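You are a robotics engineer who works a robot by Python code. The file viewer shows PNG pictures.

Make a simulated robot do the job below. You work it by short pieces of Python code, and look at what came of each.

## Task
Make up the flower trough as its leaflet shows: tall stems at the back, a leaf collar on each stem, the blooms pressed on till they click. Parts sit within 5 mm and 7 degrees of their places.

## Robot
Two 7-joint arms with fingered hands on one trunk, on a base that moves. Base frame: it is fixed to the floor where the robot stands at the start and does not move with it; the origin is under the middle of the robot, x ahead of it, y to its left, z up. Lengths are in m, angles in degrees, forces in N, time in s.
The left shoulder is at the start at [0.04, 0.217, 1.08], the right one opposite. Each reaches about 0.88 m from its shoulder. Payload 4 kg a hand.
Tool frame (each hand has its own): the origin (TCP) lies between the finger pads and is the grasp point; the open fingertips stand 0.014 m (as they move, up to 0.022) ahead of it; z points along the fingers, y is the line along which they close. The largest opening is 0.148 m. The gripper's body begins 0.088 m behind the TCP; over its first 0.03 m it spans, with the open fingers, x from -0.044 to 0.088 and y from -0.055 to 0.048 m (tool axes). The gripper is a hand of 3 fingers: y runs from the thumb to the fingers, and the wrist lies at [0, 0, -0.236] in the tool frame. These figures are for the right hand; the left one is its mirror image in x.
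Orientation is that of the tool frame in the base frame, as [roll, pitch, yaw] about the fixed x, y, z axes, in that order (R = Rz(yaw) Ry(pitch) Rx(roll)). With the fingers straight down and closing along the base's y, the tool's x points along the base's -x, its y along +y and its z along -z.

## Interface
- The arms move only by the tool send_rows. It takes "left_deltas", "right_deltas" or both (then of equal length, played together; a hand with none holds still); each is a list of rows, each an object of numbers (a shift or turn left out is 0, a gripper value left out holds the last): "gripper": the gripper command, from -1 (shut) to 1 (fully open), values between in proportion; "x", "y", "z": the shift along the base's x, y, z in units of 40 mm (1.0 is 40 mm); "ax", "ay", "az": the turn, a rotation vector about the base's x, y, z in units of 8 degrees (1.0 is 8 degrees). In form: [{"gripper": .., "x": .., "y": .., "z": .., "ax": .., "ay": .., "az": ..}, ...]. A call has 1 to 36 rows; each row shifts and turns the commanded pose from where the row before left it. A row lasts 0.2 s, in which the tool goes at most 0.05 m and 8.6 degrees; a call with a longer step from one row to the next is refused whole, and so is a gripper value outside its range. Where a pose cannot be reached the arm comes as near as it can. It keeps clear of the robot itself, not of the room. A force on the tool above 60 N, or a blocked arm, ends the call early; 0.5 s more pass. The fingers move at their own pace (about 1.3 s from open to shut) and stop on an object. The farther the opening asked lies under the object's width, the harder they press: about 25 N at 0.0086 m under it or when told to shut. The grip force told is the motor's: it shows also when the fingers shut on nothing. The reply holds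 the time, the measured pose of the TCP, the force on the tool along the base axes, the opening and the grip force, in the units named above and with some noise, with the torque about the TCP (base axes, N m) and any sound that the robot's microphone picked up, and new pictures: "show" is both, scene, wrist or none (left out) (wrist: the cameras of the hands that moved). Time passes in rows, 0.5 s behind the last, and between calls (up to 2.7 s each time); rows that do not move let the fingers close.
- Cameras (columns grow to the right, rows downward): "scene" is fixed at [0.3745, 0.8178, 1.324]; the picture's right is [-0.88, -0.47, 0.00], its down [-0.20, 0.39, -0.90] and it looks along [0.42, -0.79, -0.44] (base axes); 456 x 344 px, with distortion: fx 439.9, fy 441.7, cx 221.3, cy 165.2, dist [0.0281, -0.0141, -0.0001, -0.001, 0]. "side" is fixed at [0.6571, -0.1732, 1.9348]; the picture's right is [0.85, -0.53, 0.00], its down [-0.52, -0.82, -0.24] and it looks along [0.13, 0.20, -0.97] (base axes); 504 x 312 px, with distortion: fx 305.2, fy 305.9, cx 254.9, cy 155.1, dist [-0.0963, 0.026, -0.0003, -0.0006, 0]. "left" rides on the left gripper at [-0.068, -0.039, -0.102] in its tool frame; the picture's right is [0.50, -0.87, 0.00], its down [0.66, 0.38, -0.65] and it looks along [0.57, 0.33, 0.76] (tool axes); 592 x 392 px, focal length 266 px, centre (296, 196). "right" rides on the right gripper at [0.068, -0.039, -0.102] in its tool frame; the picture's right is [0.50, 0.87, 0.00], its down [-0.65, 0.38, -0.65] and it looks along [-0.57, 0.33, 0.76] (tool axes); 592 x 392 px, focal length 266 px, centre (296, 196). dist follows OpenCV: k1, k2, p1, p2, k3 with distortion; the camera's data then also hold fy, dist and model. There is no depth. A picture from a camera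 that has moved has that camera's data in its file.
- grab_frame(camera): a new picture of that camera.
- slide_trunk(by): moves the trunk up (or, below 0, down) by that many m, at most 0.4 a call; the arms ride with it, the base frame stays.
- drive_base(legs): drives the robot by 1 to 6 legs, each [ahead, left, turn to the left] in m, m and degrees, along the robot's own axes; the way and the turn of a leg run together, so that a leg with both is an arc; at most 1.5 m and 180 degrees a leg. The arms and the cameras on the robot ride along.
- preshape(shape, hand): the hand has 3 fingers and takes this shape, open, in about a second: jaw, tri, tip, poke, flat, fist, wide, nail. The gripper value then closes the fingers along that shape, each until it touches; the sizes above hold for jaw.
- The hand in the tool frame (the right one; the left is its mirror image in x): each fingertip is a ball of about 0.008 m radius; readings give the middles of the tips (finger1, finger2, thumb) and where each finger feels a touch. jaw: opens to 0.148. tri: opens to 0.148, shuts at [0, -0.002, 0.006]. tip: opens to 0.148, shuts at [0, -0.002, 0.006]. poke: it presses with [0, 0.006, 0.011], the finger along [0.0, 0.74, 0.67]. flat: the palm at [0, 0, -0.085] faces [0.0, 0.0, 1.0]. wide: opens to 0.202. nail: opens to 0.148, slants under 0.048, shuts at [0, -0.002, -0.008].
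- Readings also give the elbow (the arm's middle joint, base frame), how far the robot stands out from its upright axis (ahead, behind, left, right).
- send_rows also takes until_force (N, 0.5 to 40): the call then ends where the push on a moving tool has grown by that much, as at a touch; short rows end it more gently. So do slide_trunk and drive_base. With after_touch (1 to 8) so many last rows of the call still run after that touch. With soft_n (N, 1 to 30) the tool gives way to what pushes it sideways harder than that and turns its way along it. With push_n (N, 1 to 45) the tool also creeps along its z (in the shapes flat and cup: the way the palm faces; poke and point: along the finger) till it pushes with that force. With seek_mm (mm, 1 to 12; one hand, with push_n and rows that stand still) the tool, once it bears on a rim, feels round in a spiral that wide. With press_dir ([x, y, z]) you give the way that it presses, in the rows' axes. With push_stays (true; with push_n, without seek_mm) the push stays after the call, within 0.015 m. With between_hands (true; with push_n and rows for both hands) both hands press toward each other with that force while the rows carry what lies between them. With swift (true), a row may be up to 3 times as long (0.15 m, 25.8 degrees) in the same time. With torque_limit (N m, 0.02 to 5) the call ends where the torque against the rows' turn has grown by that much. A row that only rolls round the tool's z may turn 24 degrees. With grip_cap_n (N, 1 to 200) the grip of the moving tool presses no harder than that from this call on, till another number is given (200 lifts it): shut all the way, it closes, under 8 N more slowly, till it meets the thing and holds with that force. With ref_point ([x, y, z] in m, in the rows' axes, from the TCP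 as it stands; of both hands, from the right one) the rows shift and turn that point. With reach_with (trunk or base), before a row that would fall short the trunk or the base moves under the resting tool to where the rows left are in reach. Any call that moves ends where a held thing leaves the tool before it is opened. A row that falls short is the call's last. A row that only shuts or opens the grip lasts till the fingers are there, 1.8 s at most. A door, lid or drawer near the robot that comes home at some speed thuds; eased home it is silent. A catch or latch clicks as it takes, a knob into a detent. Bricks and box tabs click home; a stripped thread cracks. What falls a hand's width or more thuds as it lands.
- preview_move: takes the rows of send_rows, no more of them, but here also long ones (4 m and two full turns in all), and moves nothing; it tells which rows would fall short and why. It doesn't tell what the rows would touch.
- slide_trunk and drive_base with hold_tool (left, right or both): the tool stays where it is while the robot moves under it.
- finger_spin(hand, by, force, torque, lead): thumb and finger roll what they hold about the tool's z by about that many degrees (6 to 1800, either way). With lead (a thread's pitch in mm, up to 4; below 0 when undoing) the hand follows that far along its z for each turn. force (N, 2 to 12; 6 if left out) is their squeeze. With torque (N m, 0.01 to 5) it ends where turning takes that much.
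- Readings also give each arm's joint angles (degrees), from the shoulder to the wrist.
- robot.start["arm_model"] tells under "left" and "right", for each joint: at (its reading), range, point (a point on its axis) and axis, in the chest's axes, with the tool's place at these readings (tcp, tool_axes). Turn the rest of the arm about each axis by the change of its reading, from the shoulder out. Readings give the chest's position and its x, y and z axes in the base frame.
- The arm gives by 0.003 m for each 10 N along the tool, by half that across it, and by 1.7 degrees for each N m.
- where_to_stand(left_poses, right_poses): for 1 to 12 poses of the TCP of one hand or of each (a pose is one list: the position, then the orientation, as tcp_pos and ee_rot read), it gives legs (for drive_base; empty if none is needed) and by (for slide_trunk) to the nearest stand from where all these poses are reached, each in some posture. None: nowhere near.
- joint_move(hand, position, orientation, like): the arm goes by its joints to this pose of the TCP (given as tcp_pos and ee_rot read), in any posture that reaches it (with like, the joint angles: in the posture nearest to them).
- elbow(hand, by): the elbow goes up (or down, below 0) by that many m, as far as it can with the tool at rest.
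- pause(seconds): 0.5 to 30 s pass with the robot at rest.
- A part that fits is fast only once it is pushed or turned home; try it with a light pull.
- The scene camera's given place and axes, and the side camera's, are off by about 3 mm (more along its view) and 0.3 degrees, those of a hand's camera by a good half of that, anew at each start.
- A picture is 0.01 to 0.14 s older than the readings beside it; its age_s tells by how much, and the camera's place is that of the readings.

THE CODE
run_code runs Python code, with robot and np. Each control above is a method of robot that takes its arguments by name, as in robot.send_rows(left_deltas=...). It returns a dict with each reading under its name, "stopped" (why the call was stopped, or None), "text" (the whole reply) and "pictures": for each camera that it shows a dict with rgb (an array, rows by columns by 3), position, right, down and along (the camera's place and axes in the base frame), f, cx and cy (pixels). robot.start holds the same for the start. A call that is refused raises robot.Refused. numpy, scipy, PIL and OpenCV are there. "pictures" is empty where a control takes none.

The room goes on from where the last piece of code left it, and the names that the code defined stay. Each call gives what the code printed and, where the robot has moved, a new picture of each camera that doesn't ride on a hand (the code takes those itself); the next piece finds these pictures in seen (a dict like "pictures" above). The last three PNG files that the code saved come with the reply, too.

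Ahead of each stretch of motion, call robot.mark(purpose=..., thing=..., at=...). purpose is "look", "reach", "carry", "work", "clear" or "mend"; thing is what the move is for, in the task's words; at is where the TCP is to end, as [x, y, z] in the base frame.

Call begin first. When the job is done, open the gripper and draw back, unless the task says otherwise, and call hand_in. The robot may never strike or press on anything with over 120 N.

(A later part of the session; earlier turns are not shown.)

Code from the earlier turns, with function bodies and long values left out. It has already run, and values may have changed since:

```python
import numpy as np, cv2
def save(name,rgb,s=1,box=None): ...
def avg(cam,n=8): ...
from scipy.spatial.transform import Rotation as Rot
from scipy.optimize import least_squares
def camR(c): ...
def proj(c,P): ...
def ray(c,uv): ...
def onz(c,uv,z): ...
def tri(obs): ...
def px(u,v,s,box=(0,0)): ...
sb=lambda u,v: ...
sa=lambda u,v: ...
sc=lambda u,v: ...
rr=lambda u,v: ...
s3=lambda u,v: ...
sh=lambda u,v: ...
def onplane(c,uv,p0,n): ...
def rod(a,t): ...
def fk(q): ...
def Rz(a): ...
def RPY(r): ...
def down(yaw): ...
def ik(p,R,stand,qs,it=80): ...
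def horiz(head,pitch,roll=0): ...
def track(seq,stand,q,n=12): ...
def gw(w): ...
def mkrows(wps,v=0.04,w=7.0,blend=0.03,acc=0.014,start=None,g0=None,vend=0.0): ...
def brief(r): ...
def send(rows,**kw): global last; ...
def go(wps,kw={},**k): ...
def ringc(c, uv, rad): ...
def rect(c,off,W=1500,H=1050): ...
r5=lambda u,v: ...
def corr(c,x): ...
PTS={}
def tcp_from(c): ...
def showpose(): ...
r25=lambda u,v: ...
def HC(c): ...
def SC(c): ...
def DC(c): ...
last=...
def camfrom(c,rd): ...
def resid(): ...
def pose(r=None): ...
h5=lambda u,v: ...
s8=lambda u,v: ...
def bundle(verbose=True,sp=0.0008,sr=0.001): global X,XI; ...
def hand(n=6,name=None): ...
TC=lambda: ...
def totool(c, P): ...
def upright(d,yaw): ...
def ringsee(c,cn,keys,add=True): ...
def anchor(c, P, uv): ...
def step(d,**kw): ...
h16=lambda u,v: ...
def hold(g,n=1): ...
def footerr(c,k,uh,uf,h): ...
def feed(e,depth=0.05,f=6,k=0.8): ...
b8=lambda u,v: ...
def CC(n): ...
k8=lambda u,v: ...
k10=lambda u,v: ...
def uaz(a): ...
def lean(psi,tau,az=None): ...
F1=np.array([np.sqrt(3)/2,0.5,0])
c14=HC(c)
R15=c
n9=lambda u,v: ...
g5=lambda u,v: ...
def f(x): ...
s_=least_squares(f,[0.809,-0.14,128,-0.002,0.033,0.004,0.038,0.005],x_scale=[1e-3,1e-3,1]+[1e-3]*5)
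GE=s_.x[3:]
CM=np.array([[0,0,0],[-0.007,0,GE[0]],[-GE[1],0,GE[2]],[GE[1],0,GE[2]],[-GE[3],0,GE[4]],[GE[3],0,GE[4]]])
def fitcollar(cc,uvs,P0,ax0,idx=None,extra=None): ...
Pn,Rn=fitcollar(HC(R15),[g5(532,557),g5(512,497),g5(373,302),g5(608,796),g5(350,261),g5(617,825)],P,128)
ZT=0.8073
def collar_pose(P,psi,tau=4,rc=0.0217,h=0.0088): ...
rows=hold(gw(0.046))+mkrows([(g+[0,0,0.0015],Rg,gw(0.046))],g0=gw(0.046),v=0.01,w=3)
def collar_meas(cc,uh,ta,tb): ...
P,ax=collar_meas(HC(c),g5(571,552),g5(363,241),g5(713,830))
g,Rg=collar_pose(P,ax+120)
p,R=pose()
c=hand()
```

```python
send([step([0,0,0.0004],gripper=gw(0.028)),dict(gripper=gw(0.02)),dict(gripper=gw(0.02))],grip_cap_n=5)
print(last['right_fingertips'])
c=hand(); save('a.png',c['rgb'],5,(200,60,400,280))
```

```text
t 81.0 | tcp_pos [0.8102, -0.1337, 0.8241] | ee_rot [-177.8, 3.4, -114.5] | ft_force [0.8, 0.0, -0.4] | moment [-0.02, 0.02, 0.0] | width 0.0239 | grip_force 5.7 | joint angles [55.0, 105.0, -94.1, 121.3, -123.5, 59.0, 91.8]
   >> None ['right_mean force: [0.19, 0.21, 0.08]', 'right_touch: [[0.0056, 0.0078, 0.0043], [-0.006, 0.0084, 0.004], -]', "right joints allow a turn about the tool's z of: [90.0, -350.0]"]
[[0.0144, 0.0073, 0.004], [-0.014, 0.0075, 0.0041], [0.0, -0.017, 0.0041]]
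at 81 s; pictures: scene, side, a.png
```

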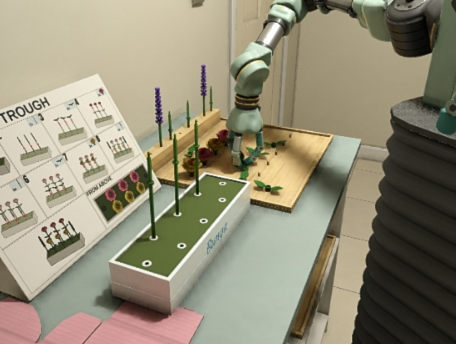

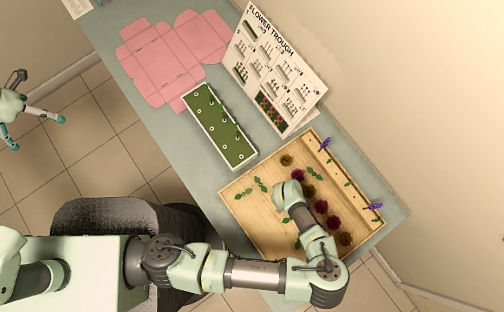

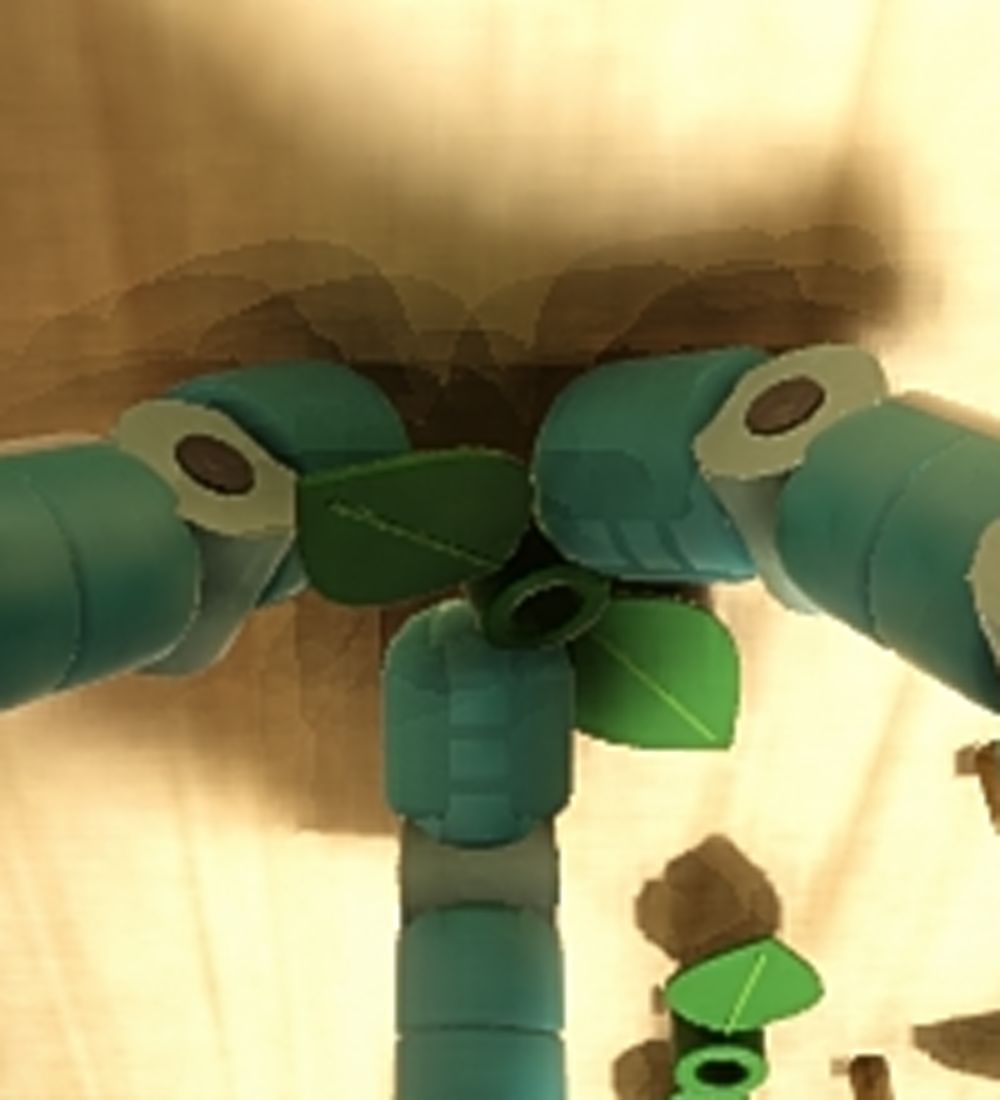

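```python
R16=c
save('a.png',c['rgb'],10,(245,130,360,230))
def fit_tool(uvs,idx=None,P0=(0,0.008,0),ax0=90,mid=(0,0.008,0.004),cam=None,w=(0.0005,0.0007)):
    idx=list(range(6)) if idx is None else idx; cam=cam or TC()
    B=np.diag([1,-1,-1.])  # collar up = -z tool
    def f(x):
        R=Rot.from_rotvec(x[3:]).as_matrix()@Rz(ax0)@B; r=(proj(cam,x[:3]+CM[idx]@R.T)-np.array(uvs)).ravel()
        if mid is not None:
            d=R.T@(np.array(mid)-x[:3]); r=np.r_[r,d[0]/w[1]*0.4,d[1]/w[0]*0.4]
        return np.r_[r,x[3:]*0.2]
    s=least_squares(f,np.r_[P0,0,0,0],x_scale=1e-2); R=Rot.from_rotvec(s.x[3:]).as_matrix()@Rz(ax0)@B
    print('hub top',s.x[:3],'up',R[:,2],'tilt',np.degrees(np.arccos(-R[2,2])).round(1),'leaf axis',R[:,0],'res',s.fun.round(1), 'pinch in collar',None if mid is None else R.T@(np.array(mid)-s.x[:3])); return s.x[:3],R
Ph,Rh=fit_tool([g5(547,603),g5(492,566),g5(335,508),g5(716,740),g5(731,748)],idx=[0,1,2,3,5])
Ph,Rh=fit_tool([g5(547,603),g5(492,566),g5(335,508),g5(716,740),g5(731,748)],idx=[0,1,2,3,5],mid=None)
```

```text
hub top [-0.0002  0.0077  0.0036] up [-0.0442  0.3916 -0.9191] tilt 23.2 leaf axis [-0.3351  0.8609  0.383 ] res [-0.4  1.   1.8  1.1 -0.7 -0.9 -0.4 -1.  -0.1 -0.2  0.2  0.3  0.1 -0.   0.1] pinch in collar [ 0.0004  0.0004 -0.0002]
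hub top [ 0.0143 -0.0022 -0.0194] up [ 0.003   0.5536 -0.8328] tilt 33.6 leaf axis [-0.3979  0.7647  0.5069] res [ 0.2  1.4  1.3  0.8 -0.7 -0.8 -0.3 -0.9 -0.5 -0.4  0.1 -0.   0.1] pinch in collar None
at 81 s; pictures: a.png
```

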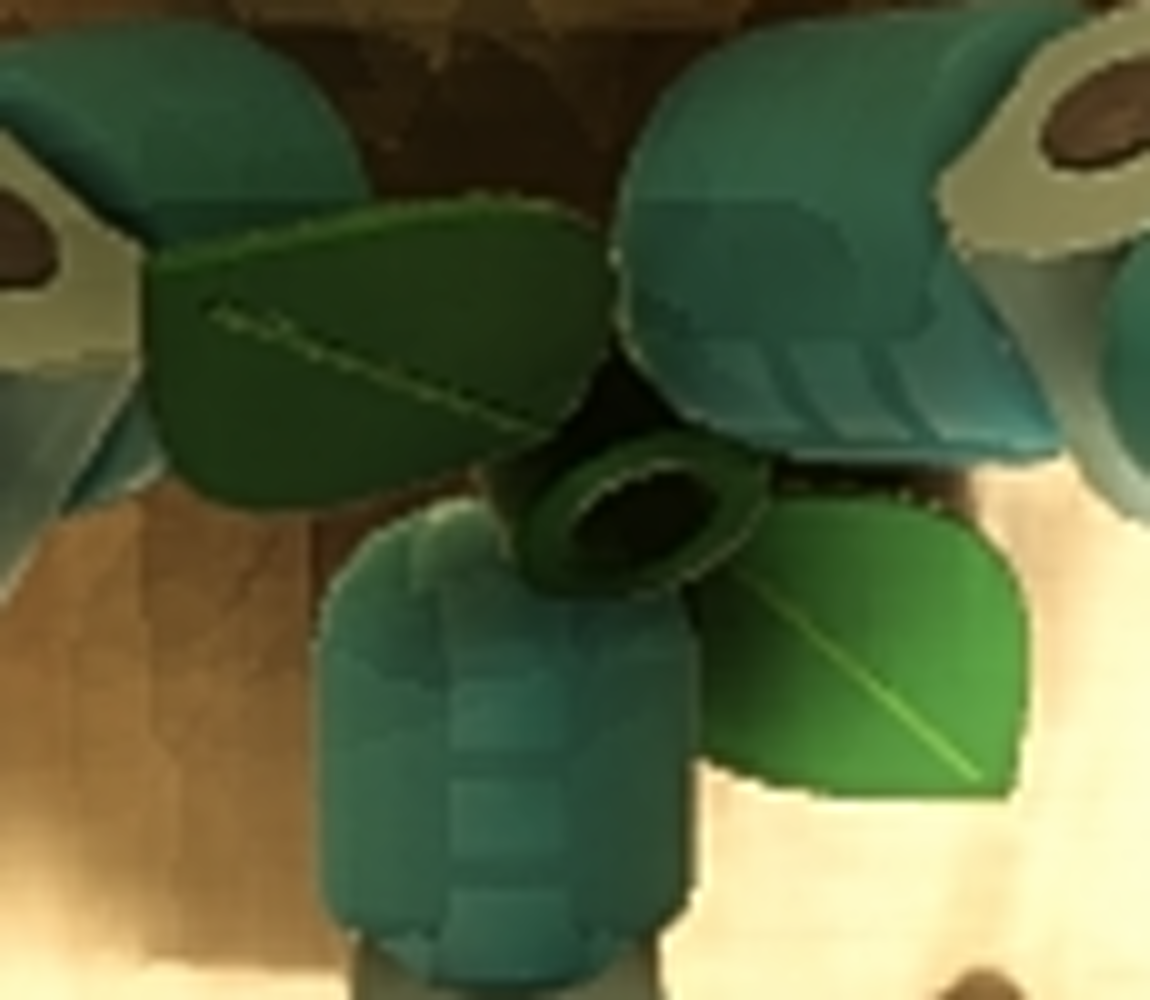

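```python
def level(Rh,axis_az):
    # hand rotation that puts collar (pose Rh in tool) level with its +x leaf at azimuth axis_az
    return Rz(axis_az)@Rh.T
up=np.array([-0.03,0.45,-0.89]); up/=np.linalg.norm(up); xa=np.array([-0.36,0.83,0.43]); xa-=up*(xa@up); xa/=np.linalg.norm(xa)
Rh=np.array([xa,np.cross(up,xa),up]).T; Ph=np.array([0.0005,0.007,0.002])
Rt=level(Rh,113.5); print(Rot.from_matrix(Rt).as_euler('xyz',degrees=True))
top=np.r_[PTS['B3'][:2]+[0.001,-0.002],1.0275]; tgt=top+[0,0,0.026]-Rt@Ph
robot.mark(purpose='carry',thing='leaf collar',at=list(tgt-[0,0,0.065]))
p,R=pose()
go([(p+[0,0,0.03],None,None,0.012),(p+[0,0.01,0.12],None,None),(tgt+[0.005,-0.09,0.012],Rt,None),(tgt,Rt,None,0.02)],blend=0.05)
print(last['right_fingertips'])
c=hand(name='R17'); save('a.png',c['rgb'],5,(200,30,400,280))
S10=avg('scene',12); save('b.png',S10['rgb'],12,(150,70,250,170))
```

```text
[ 153.178     1.723  -135.4302]
t 81.7 | tcp_pos [0.8108, -0.1342, 0.8228] | ee_rot [-177.8, 3.4, -114.5] | ft_force [0.2, -0.3, 0.2] | moment [0.02, -0.03, 0.0] | width 0.0215 | grip_force 4.7 | joint angles [55.0, 105.1, -93.9, 121.3, -123.3, 59.1, 91.6]
   >> stopped in row 1 (right hand): the held thing left the tool; the commanded pose is now the measured one ['right_touch: [[0.0063, 0.0061, 0.0034], [-0.0068, 0.0061, 0.0046], -]', "right joints allow a turn about the tool's z of: [80.0, -350.0]", 'stopped in row 1 (right hand): the held thing left the tool; the commanded pose is now the measured one']
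[[0.0114, 0.006, 0.0045], [-0.0131, 0.0062, 0.0041], [0.0004, -0.0143, 0.0024]]
at 82 s; pictures: scene, side, a.png, b.png
```

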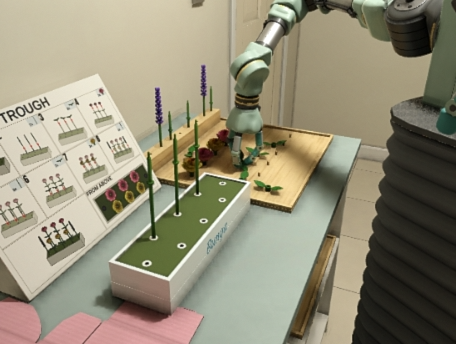

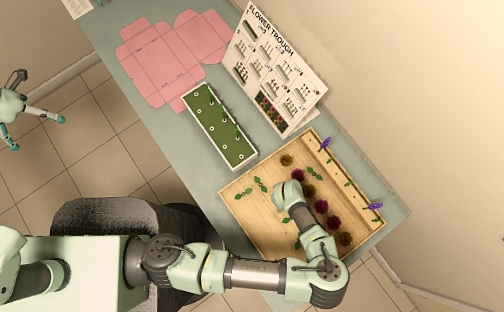

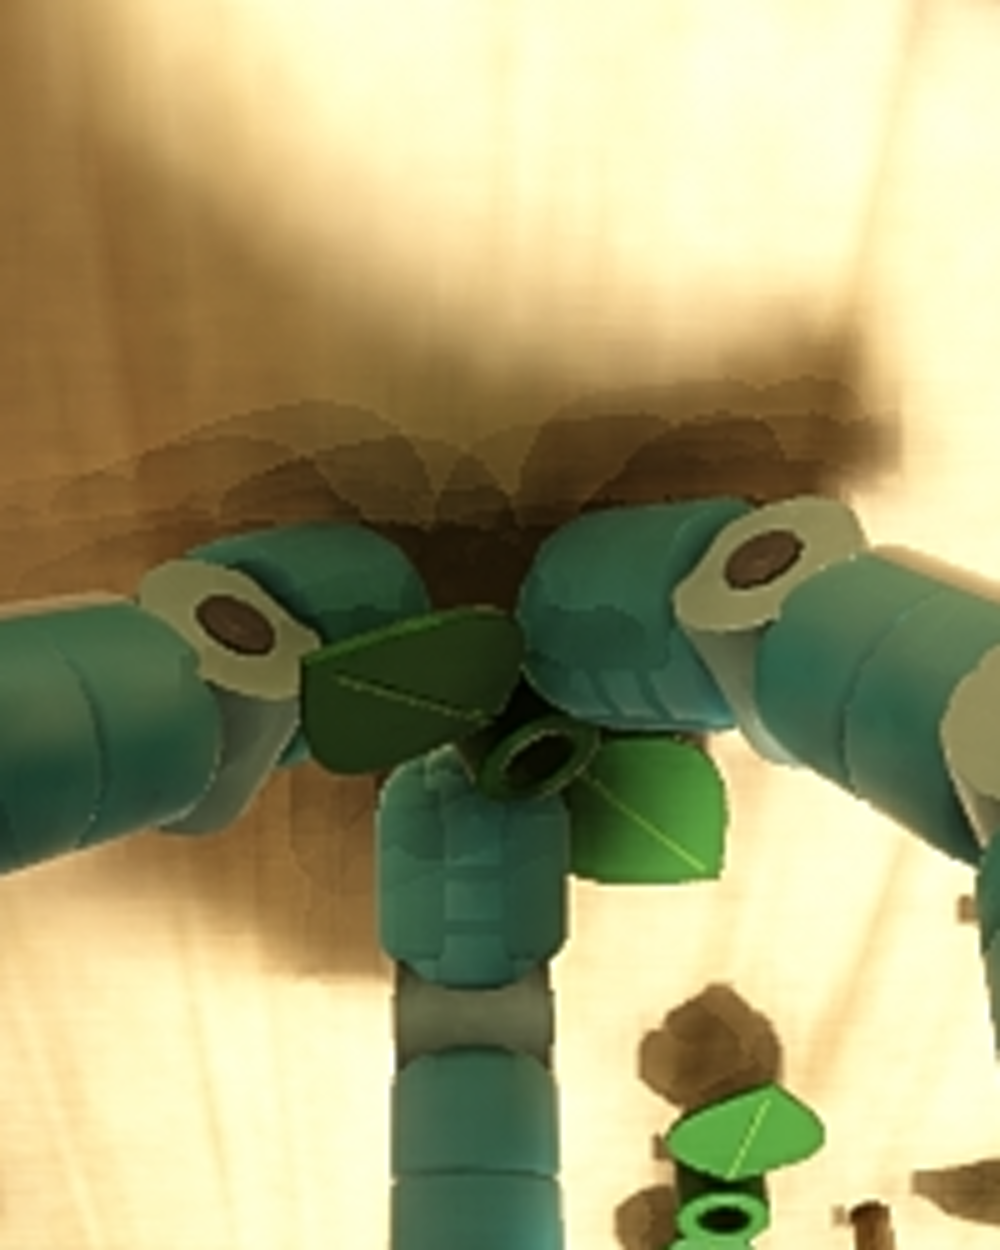

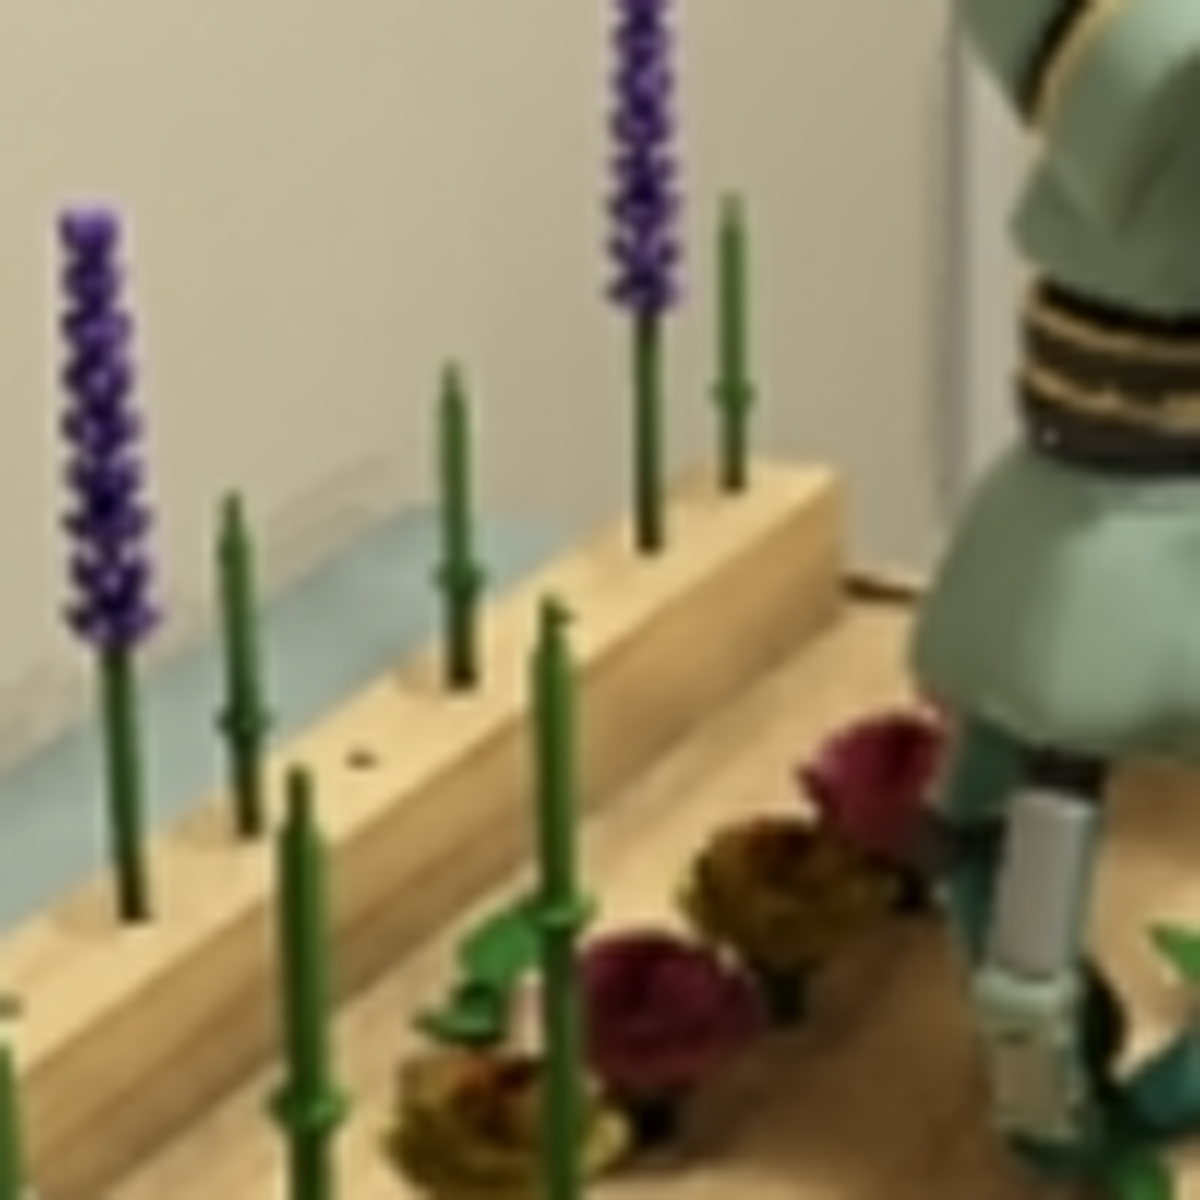

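```python
save('a.png',c['rgb'],10,(245,130,360,230))
Ph,Rh=fit_tool([h5(537,757),h5(492,719),h5(338,679),h5(707,869),h5(300,660),h5(721,879)],mid=(-0.0004,0.0061,0.0042))
Ph,Rh=fit_tool([h5(537,757),h5(492,719),h5(338,679),h5(707,869),h5(300,660),h5(721,879)],mid=None)
```

```text
hub top [-0.0001  0.0069  0.0031] up [-0.0236  0.4655 -0.8847] tilt 27.8 leaf axis [-0.3266  0.8329  0.4469] res [ 0.4  0.1  0.5  1.1 -0.7 -0.7 -0.4 -0.3  0.2  0.2 -0.1 -0.3 -0.1 -0.3  0.1 -0.   0.1] pinch in collar [-0.0001 -0.0003 -0.0013]
hub top [ 0.0108 -0.0004 -0.0141] up [ 0.0151  0.5745 -0.8184] tilt 35.1 leaf axis [-0.3748  0.7621  0.528 ] res [ 0.9  0.3  0.3  0.8 -0.3 -0.5 -0.4 -0.2 -0.1  0.1 -0.3 -0.4  0.1 -0.   0.1] pinch in collar None
at 82 s; pictures: a.png
```

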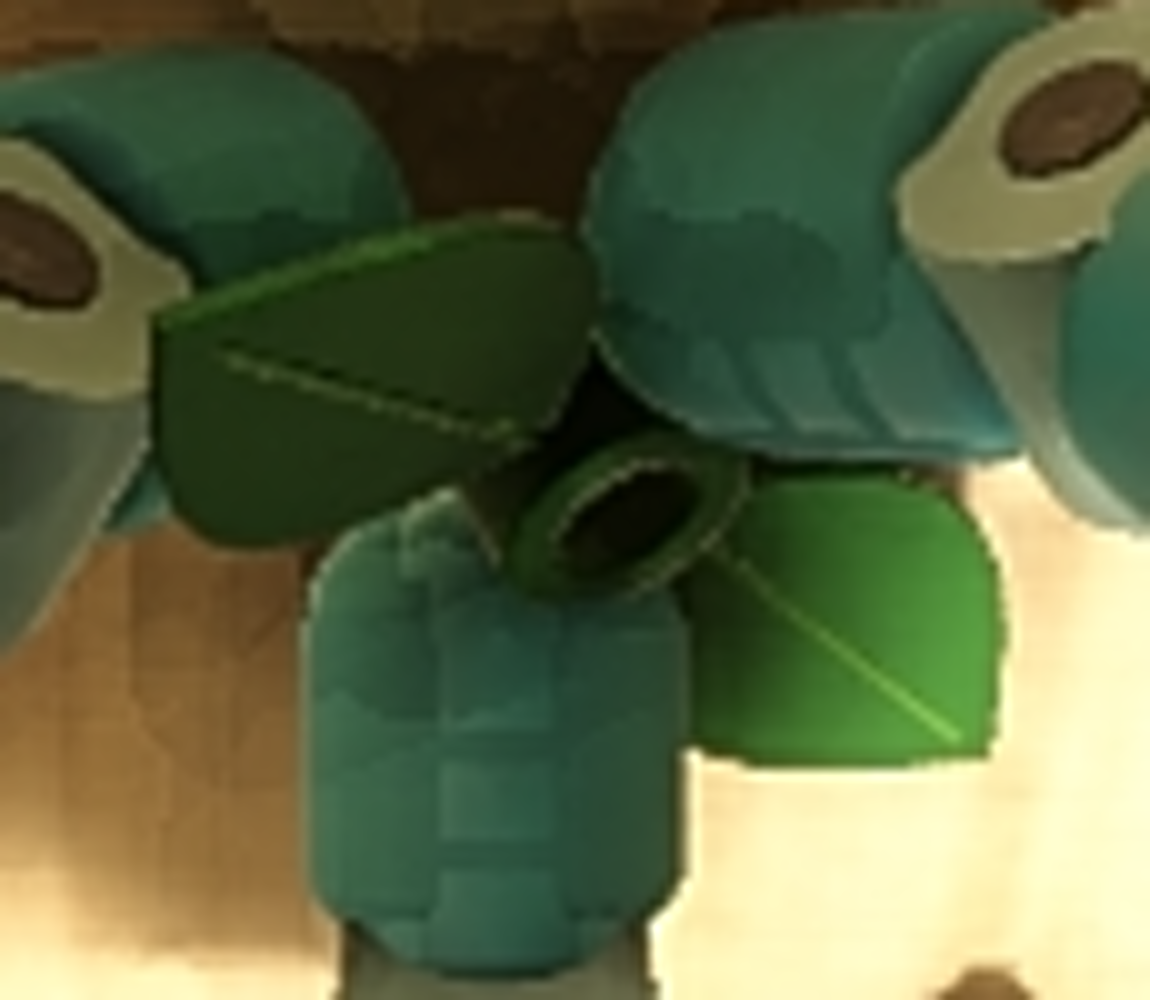

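```python
up=np.array([-0.015,0.50,-0.866]); up/=np.linalg.norm(up); xa=np.array([-0.34,0.81,0.47]); xa-=up*(xa@up); xa/=np.linalg.norm(xa)
Rh=np.array([xa,np.cross(up,xa),up]).T; Ph=np.array([0.0008,0.0065,0.002])
Rt=level(Rh,113.5); tgt=top+[0,0,0.026]-Rt@Ph
p,R=pose()
go([(p+[0,0,0.02],None,None,0.006),(p+[0,0.01,0.12],None,None,0.03),(tgt+[0.005,-0.09,0.012],Rt,None),(tgt,Rt,None,0.02)],blend=0.05)
print(last['right_fingertips'])
c=hand(name='R17'); save('a.png',c['rgb'],5,(200,30,400,280))
S10=avg('scene',12); save('b.png',S10['rgb'],12,(150,70,250,170))
```

```text
t 83.0 | tcp_pos [0.8112, -0.1349, 0.8413] | ee_rot [-177.8, 3.4, -114.5] | ft_force [-0.4, 0.1, 0.0] | moment [-0.02, -0.02, -0.03] | width 0.0195 | grip_force 0.0 | joint angles [54.8, 106.8, -90.8, 122.5, -121.7, 61.8, 89.2]
   >> stopped in row 5 (right hand): the held thing left the tool; the commanded pose is now the measured one ["right joints allow a turn about the tool's z of: [90.0, -350.0]", 'stopped in row 5 (right hand): the held thing left the tool; the commanded pose is now the measured one']
[[0.0158, 0.009, 0.0052], [-0.0158, 0.0084, 0.0051], [-0.0004, -0.0187, 0.0064]]
at 83 s; pictures: scene, side, a.png, b.png
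```

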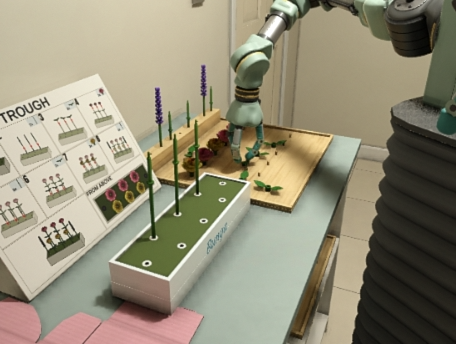

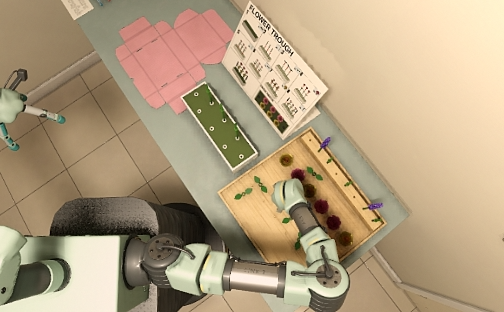

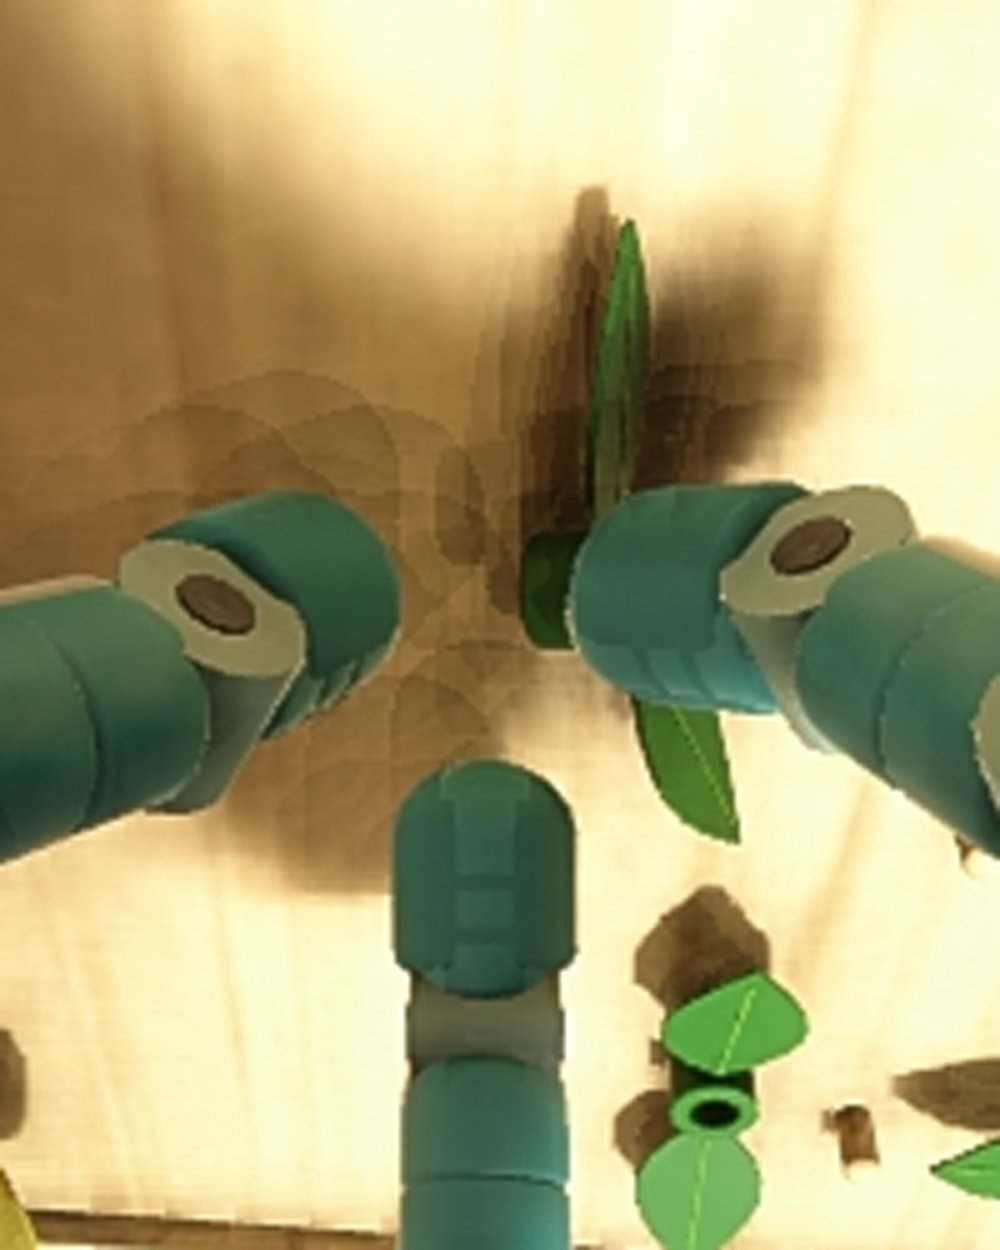

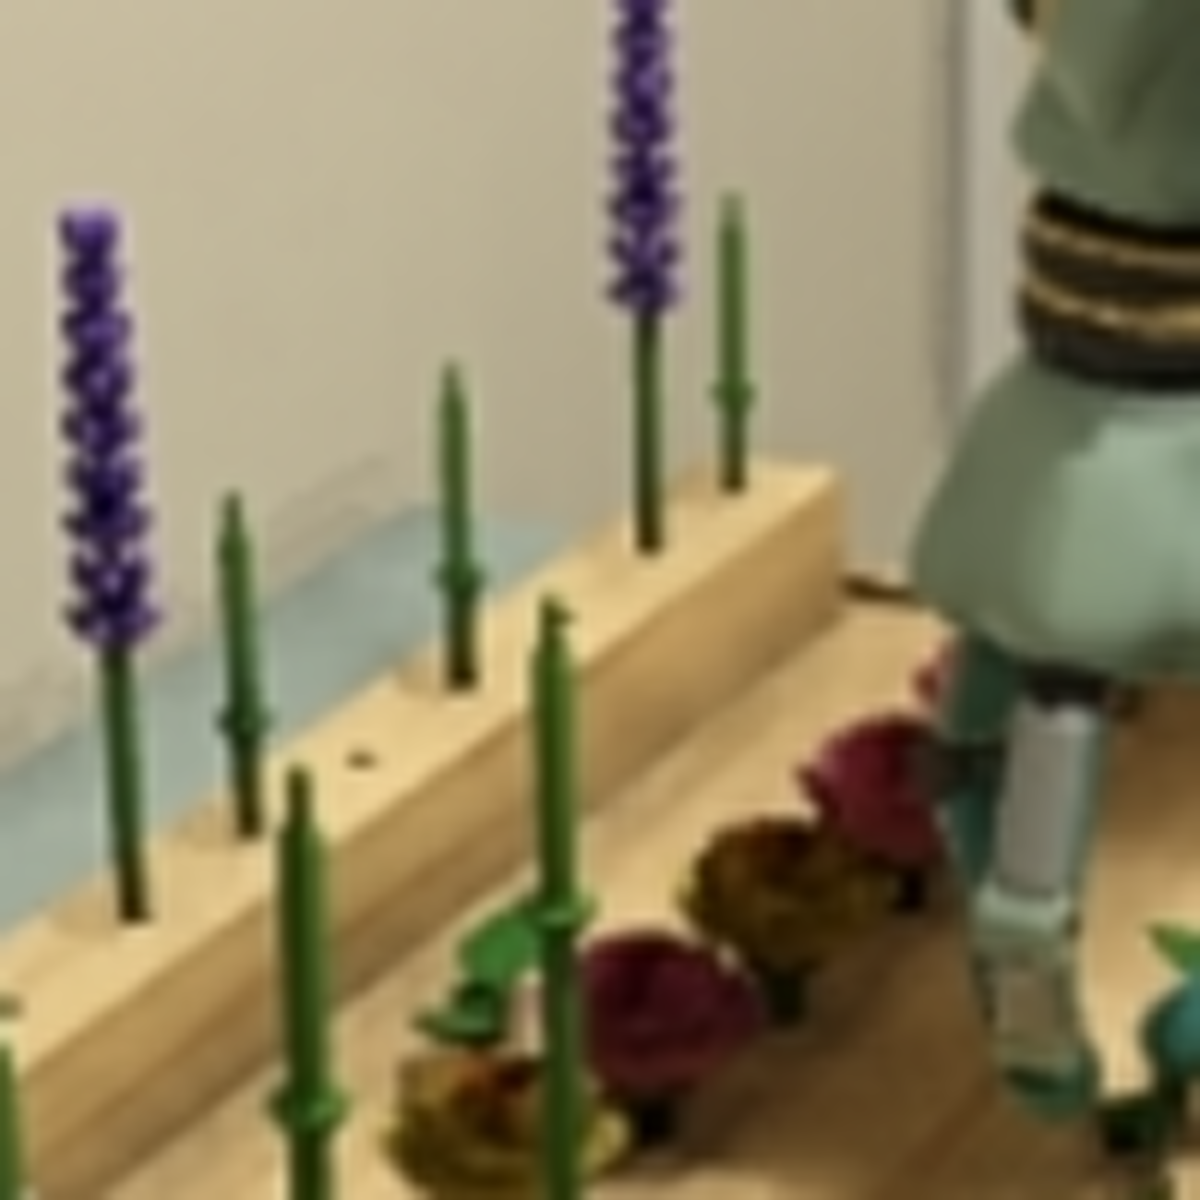

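```python
R17=c; save('a.png',c['rgb'],8,(270,60,390,210))
c17=HC(R17); ZT=0.8085
def lying(x,tilt=74.4):
    # pivot at x[:2], push direction azimuth x[2]
    e=uaz(x[2]); z=np.array([0,0,1.]); t=np.radians(90-tilt); a=-e*np.cos(t)+z*np.sin(t); n=e*np.sin(t)+z*np.cos(t); l=uaz(x[2]+90)
    O=np.r_[x[:2],0.8077]; T=O+0.012*a+0.0065*n
    return T-l*GE[3]+a*GE[4],T+l*GE[3]+a*GE[4],O+0.0065*n,T
s_=least_squares(lambda x:(proj(c17,lying(x)[:2])-np.array([h5(628,218),h5(738,842)])).ravel(),[0.81,-0.14,10],x_scale=[1e-3,1e-3,1]); print(s_.x,s_.fun)
LY=s_.x; print((proj(c17,lying(LY))-[200,30])*5+2)
S10=avg('scene',12); save('b.png',S10['rgb'],14,(210,120,290,200)); print((proj(SC(S10),lying(LY))-[210,120])*14+6.5)
```

```text
[ 0.8042 -0.1367 20.1616] [-0.0923 -0.3744  0.1098  0.7723]
[[627.5383 216.128 ]
 [738.5489 845.8615]
 [544.0644 591.0407]
 [647.8988 587.5322]]
[[551.3897 515.5264]
 [520.3738 692.2504]
 [449.244  617.5654]
 [510.8671 606.0354]]
at 83 s; pictures: a.png, b.png
```

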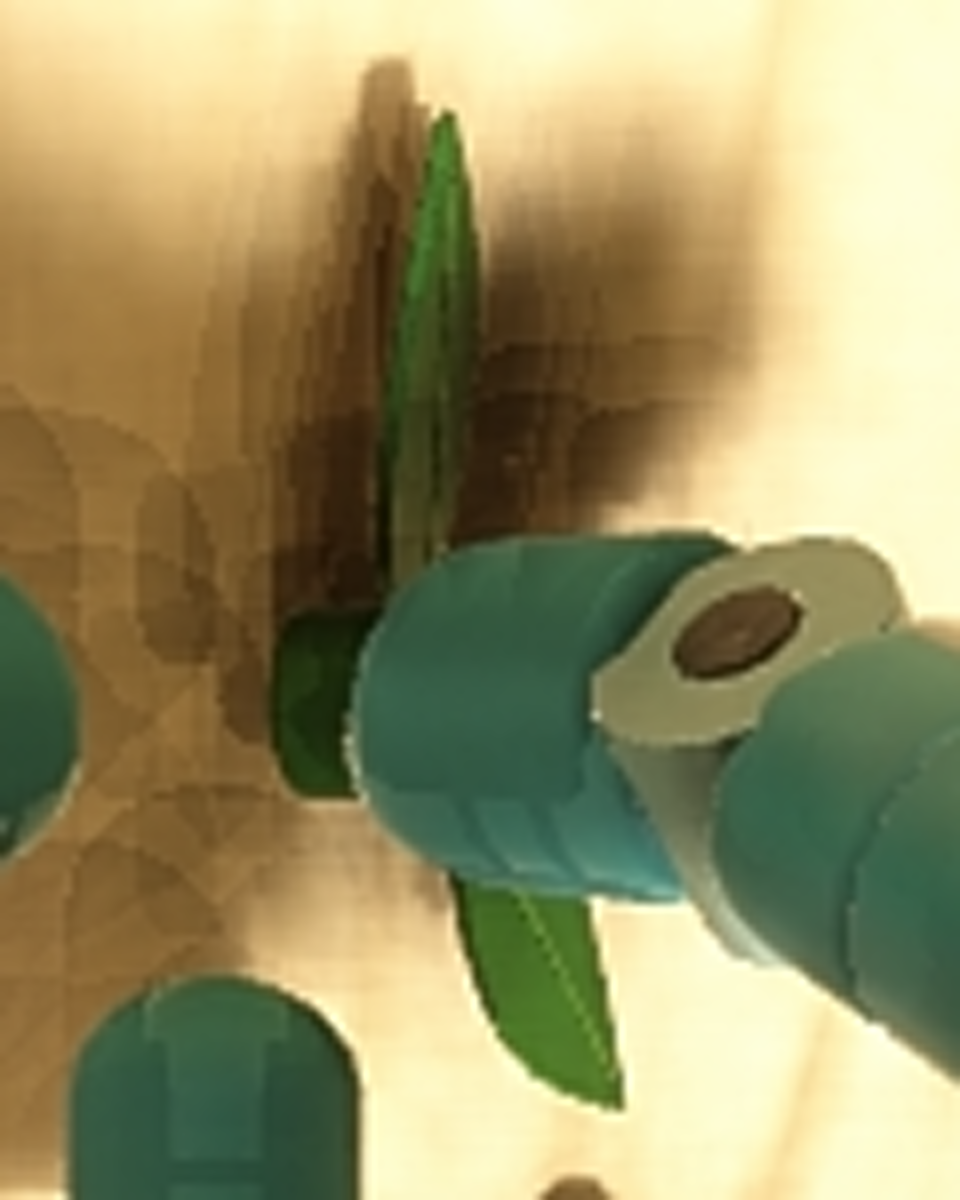

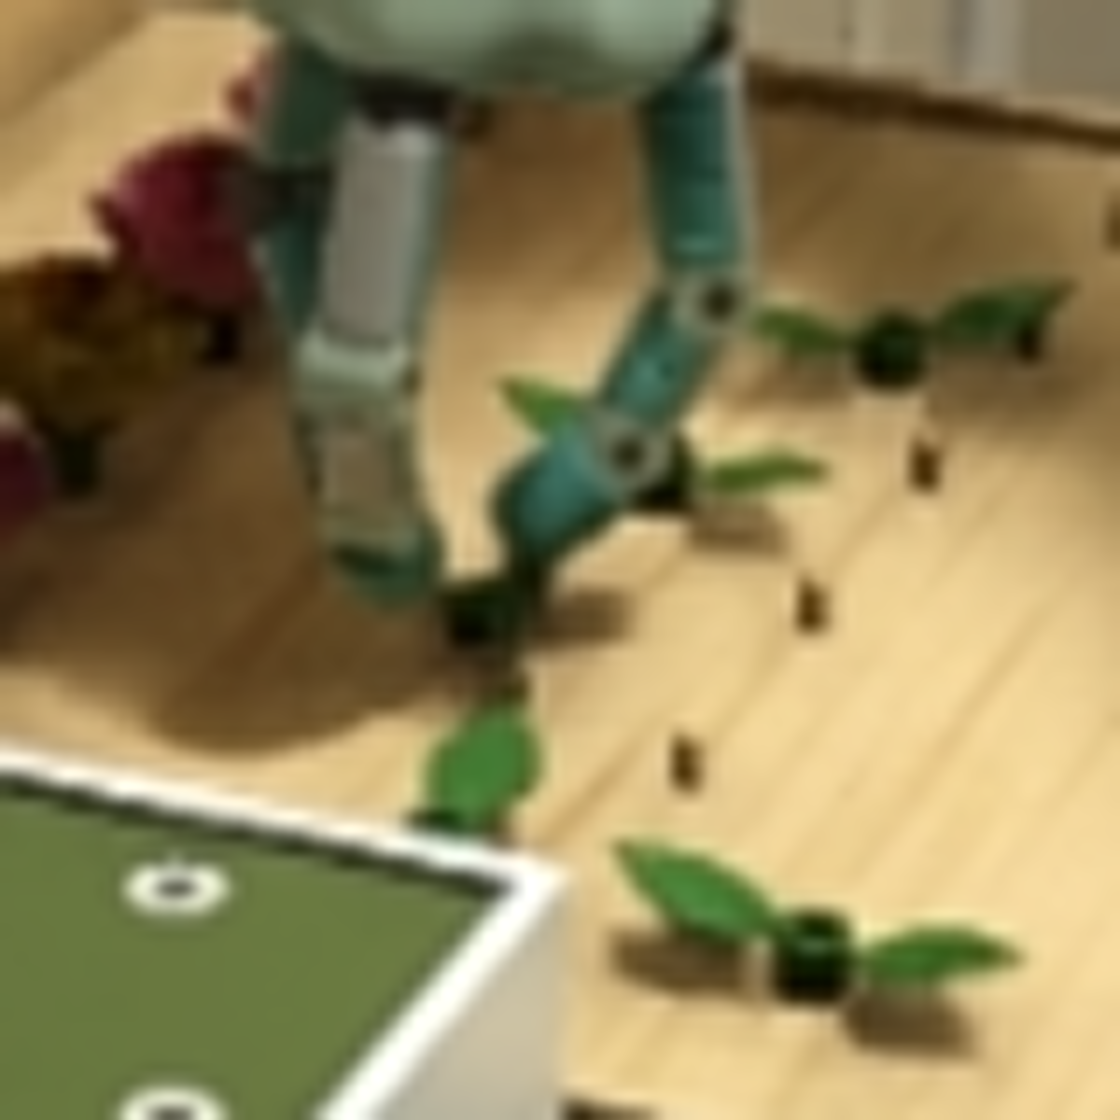

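```python
e_=uaz(LY[2]); O=np.r_[LY[:2],ZT]; Rg=lean(LY[2]+210,5)
def f1at(P,r=0.029): return P-Rg@(r*F1+[0,0,0.006])
robot.mark(purpose='mend',thing='leaf collar',at=list(f1at(O+[0,0,0.021])))
go([(f1at(O-e_*0.025+[0,0,0.029]),Rg,gw(0.042),0.008),(f1at(O-e_*0.024+[0,0,0.0205]),Rg,None,0.005),(f1at(O-e_*0.016+[0,0,0.0205]),Rg,None,0.004),(f1at(O+[0,0,0.0215]),Rg,None,0.003)],blend=0.004)
p,R=pose(); print([p+R@t-O for t in np.array(last['right_fingertips'])])
c=hand(); save('a.png',c['rgb'],5,(230,50,430,270))
```

```text
t 87.6 | tcp_pos [0.8319, -0.1258, 0.838] | ee_rot [-177.6, 4.2, -129.8] | ft_force [1.0, -0.1, 0.2] | moment [0.0, 0.03, 0.02] | width 0.0405 | grip_force 0.1 | joint angles [56.2, 104.6, -90.7, 119.4, -122.5, 63.6, 103.1]
   >> None ['right_touch: [[0.0246, 0.0142, 0.015], -, -]', "right joints allow a turn about the tool's z of: [70.0, -360.0]"]
[array([0.0013, 0.0022, 0.0204]), array([0.0325, 0.0393, 0.0247]), array([ 0.0498, -0.007 ,  0.0245])]
at 88 s; pictures: scene, side, a.png
```

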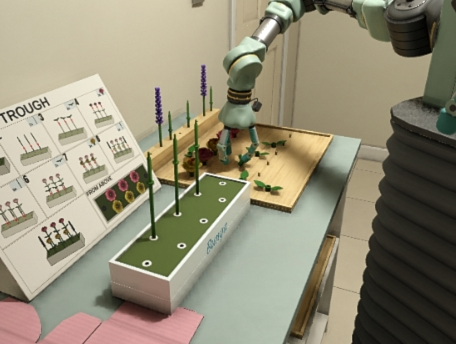

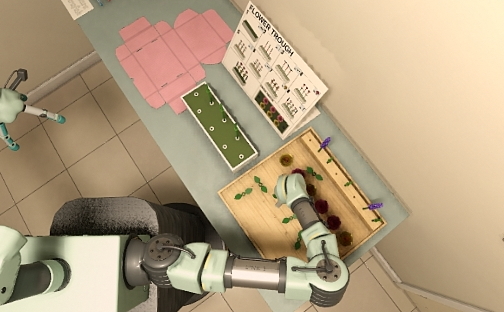

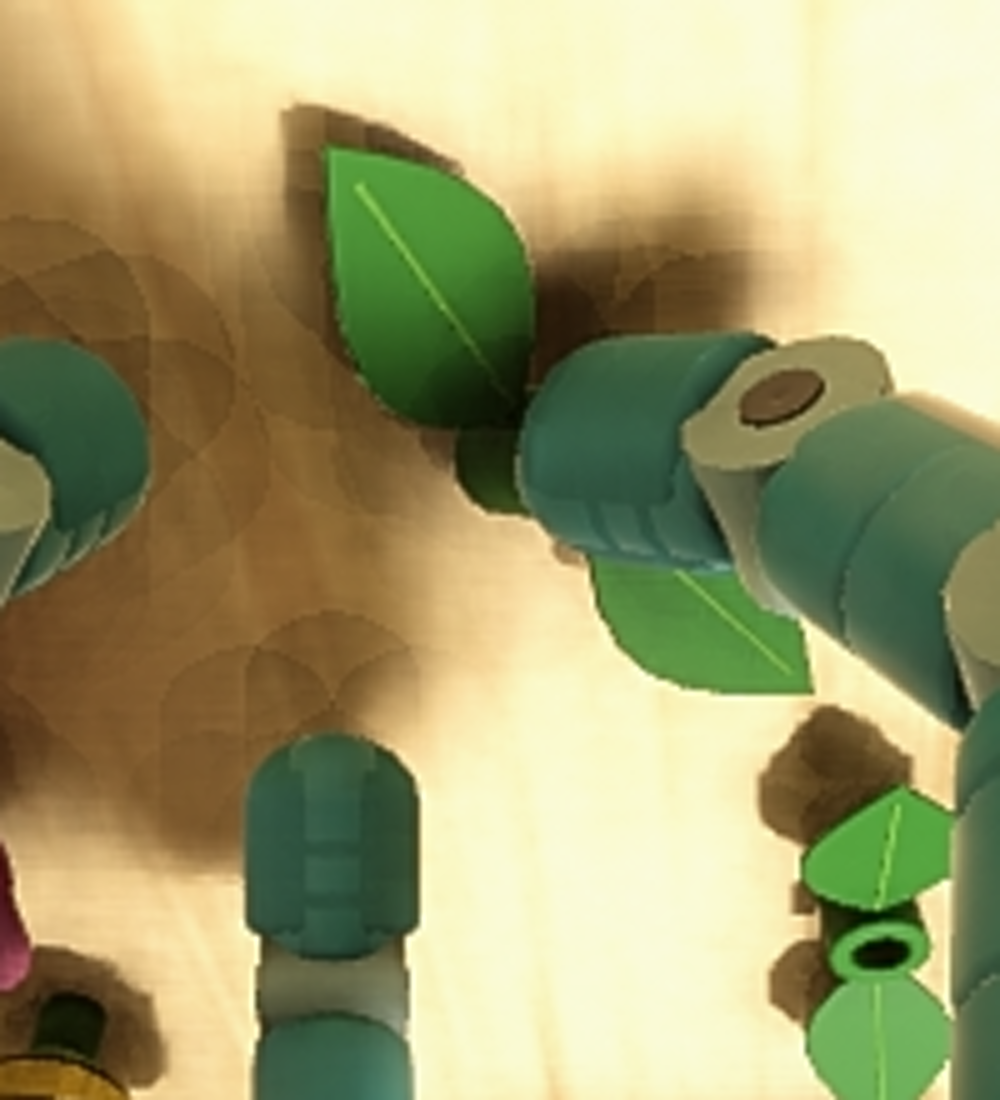

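```python
j5=lambda u,v:px(u,v,5,(230,50))
def ground(P,R):
    lo=P-0.012*R[:,2]; return [(lo[2]-0.0065*np.sqrt(max(0,1-R[2,2]**2))-0.8075)/0.001]
Pn,Rn=fitcollar(HC(c),[j5(510,398),j5(359,186),j5(792,674),j5(326,148),j5(815,693)],O+[0,0,0.012],115,idx=[1,2,3,4,5],extra=ground)
go([(f1at(O+e_*0.0035+[0,0,0.0225]),Rg,None,0.002),(f1at(O+e_*0.003+[0,0,0.028]),Rg,None,0.004),(f1at(O-e_*0.013+[0,0,0.028]),Rg,None,0.008)],blend=0.003)
c=hand(); save('a.png',c['rgb'],5,(200,60,400,280))
```

```text
hub [ 0.8074 -0.1336  0.8206] up [-0.5197 -0.3782  0.7661] tilt 40.0 axis 124.0 res [ 1.9  1.7 -0.7 -0.5 -0.3 -0.7 -0.4 -0.5 -0.4  0.1]
t 89.4 | tcp_pos [0.8185, -0.1335, 0.8461] | ee_rot [-177.6, 4.2, -129.8] | ft_force [-0.1, 0.4, -0.5] | moment [0.08, -0.02, 0.0] | width 0.0405 | grip_force 0.1 | joint angles [55.9, 106.7, -90.6, 122.5, -123.3, 63.7, 104.4]
   >> None ["right joints allow a turn about the tool's z of: [70.0, -360.0]"]
at 89 s; pictures: scene, side, a.png
```

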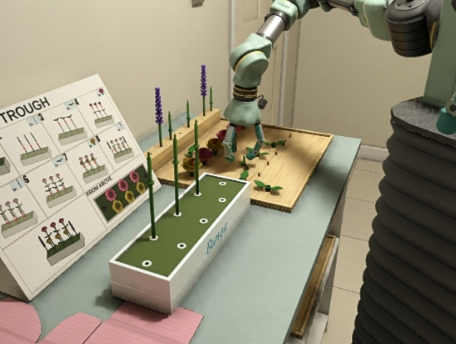

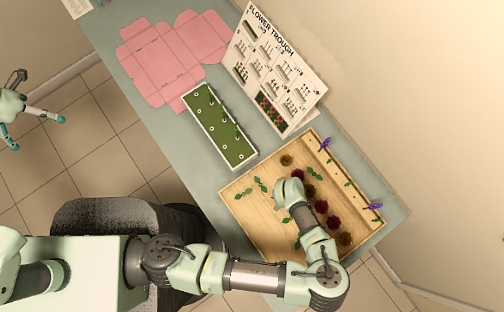

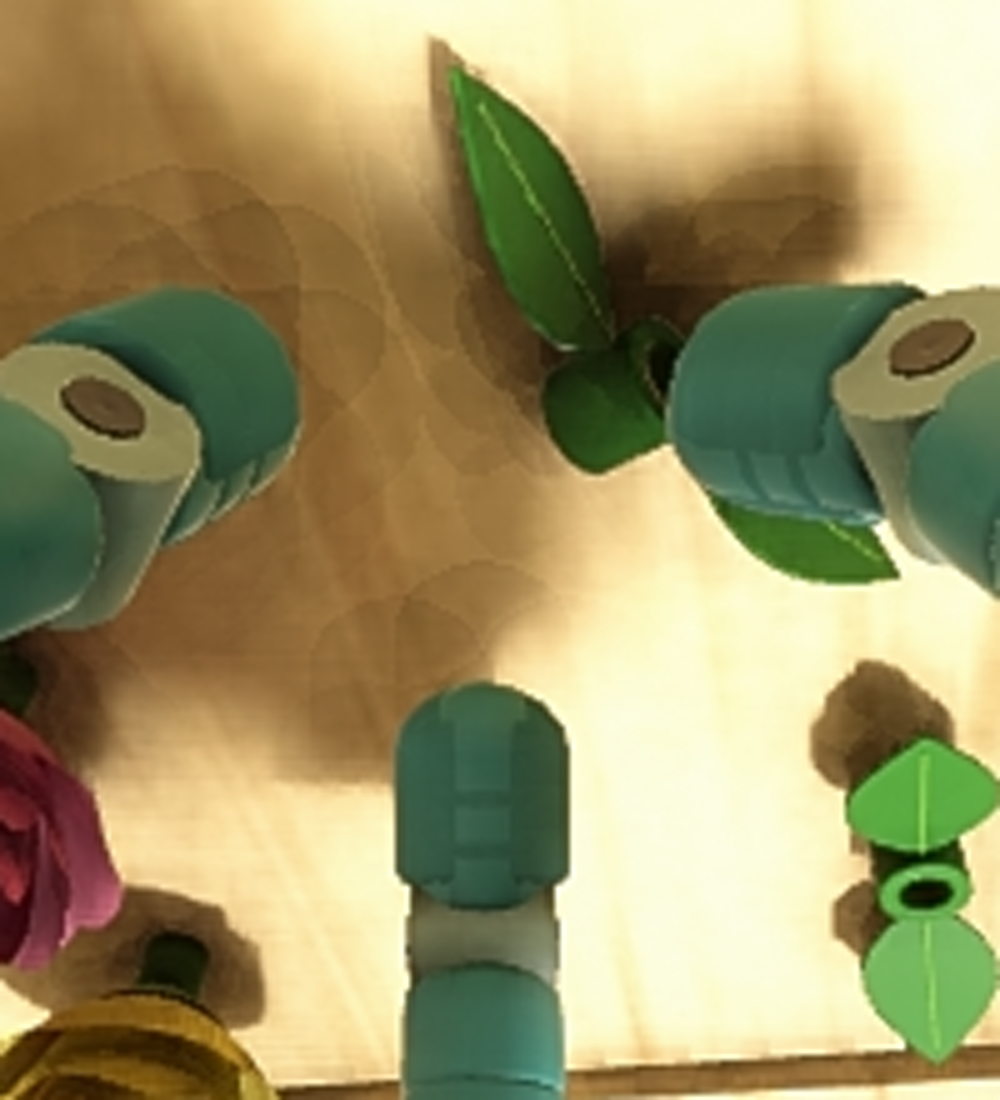

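```python
cc=HC(c)
s_=least_squares(lambda x:(proj(cc,lying(x)[:2])-np.array([g5(452,65),g5(899,576)])).ravel(),[0.81,-0.14,30],x_scale=[1e-3,1e-3,1]); print(s_.x,s_.fun)
LY=s_.x; print((proj(cc,lying(LY))-[200,60])*5+2)
e_=uaz(LY[2]); O=np.r_[LY[:2],ZT]; Rg=lean(LY[2]+210,5)
go([(f1at(O-e_*0.022+[0,0,0.027]),Rg,None,0.008),(f1at(O-e_*0.021+[0,0,0.0205]),Rg,None,0.005),(f1at(O-e_*0.014+[0,0,0.0205]),Rg,None,0.004),(f1at(O+e_*0.002+[0,0,0.0215]),Rg,None,0.003),(f1at(O+e_*0.009+[0,0,0.0205]),Rg,None,0.003)],blend=0.004)
p,R=pose(); print([p+R@t-O for t in np.array(last['right_fingertips'])])
c=hand(); save('a.png',c['rgb'],5,(230,50,430,270))
```

```text
[ 0.8074 -0.1336 32.9744] [ 0.0387  0.0404 -0.0469 -0.0835]
[[452.1935  65.2021]
 [898.7657 575.5824]
 [584.8412 416.7246]
 [667.3645 372.7666]]
t 94.0 | tcp_pos [0.8377, -0.1127, 0.8382] | ee_rot [-177.6, 4.4, -116.8] | ft_force [0.1, -1.0, 0.5] | moment [-0.05, 0.02, -0.02] | width 0.0403 | grip_force 0.1 | joint angles [53.9, 102.9, -87.8, 117.4, -120.3, 62.6, 89.9]
   >> None ['right_touch: [[0.0246, 0.014, 0.0136], -, -]', "right joints allow a turn about the tool's z of: [80.0, -270.0]"]
[array([0.0065, 0.0065, 0.0205]), array([0.0285, 0.0497, 0.025 ]), array([0.0559, 0.0085, 0.0247])]
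at 94 s; pictures: scene, side, a.png
```

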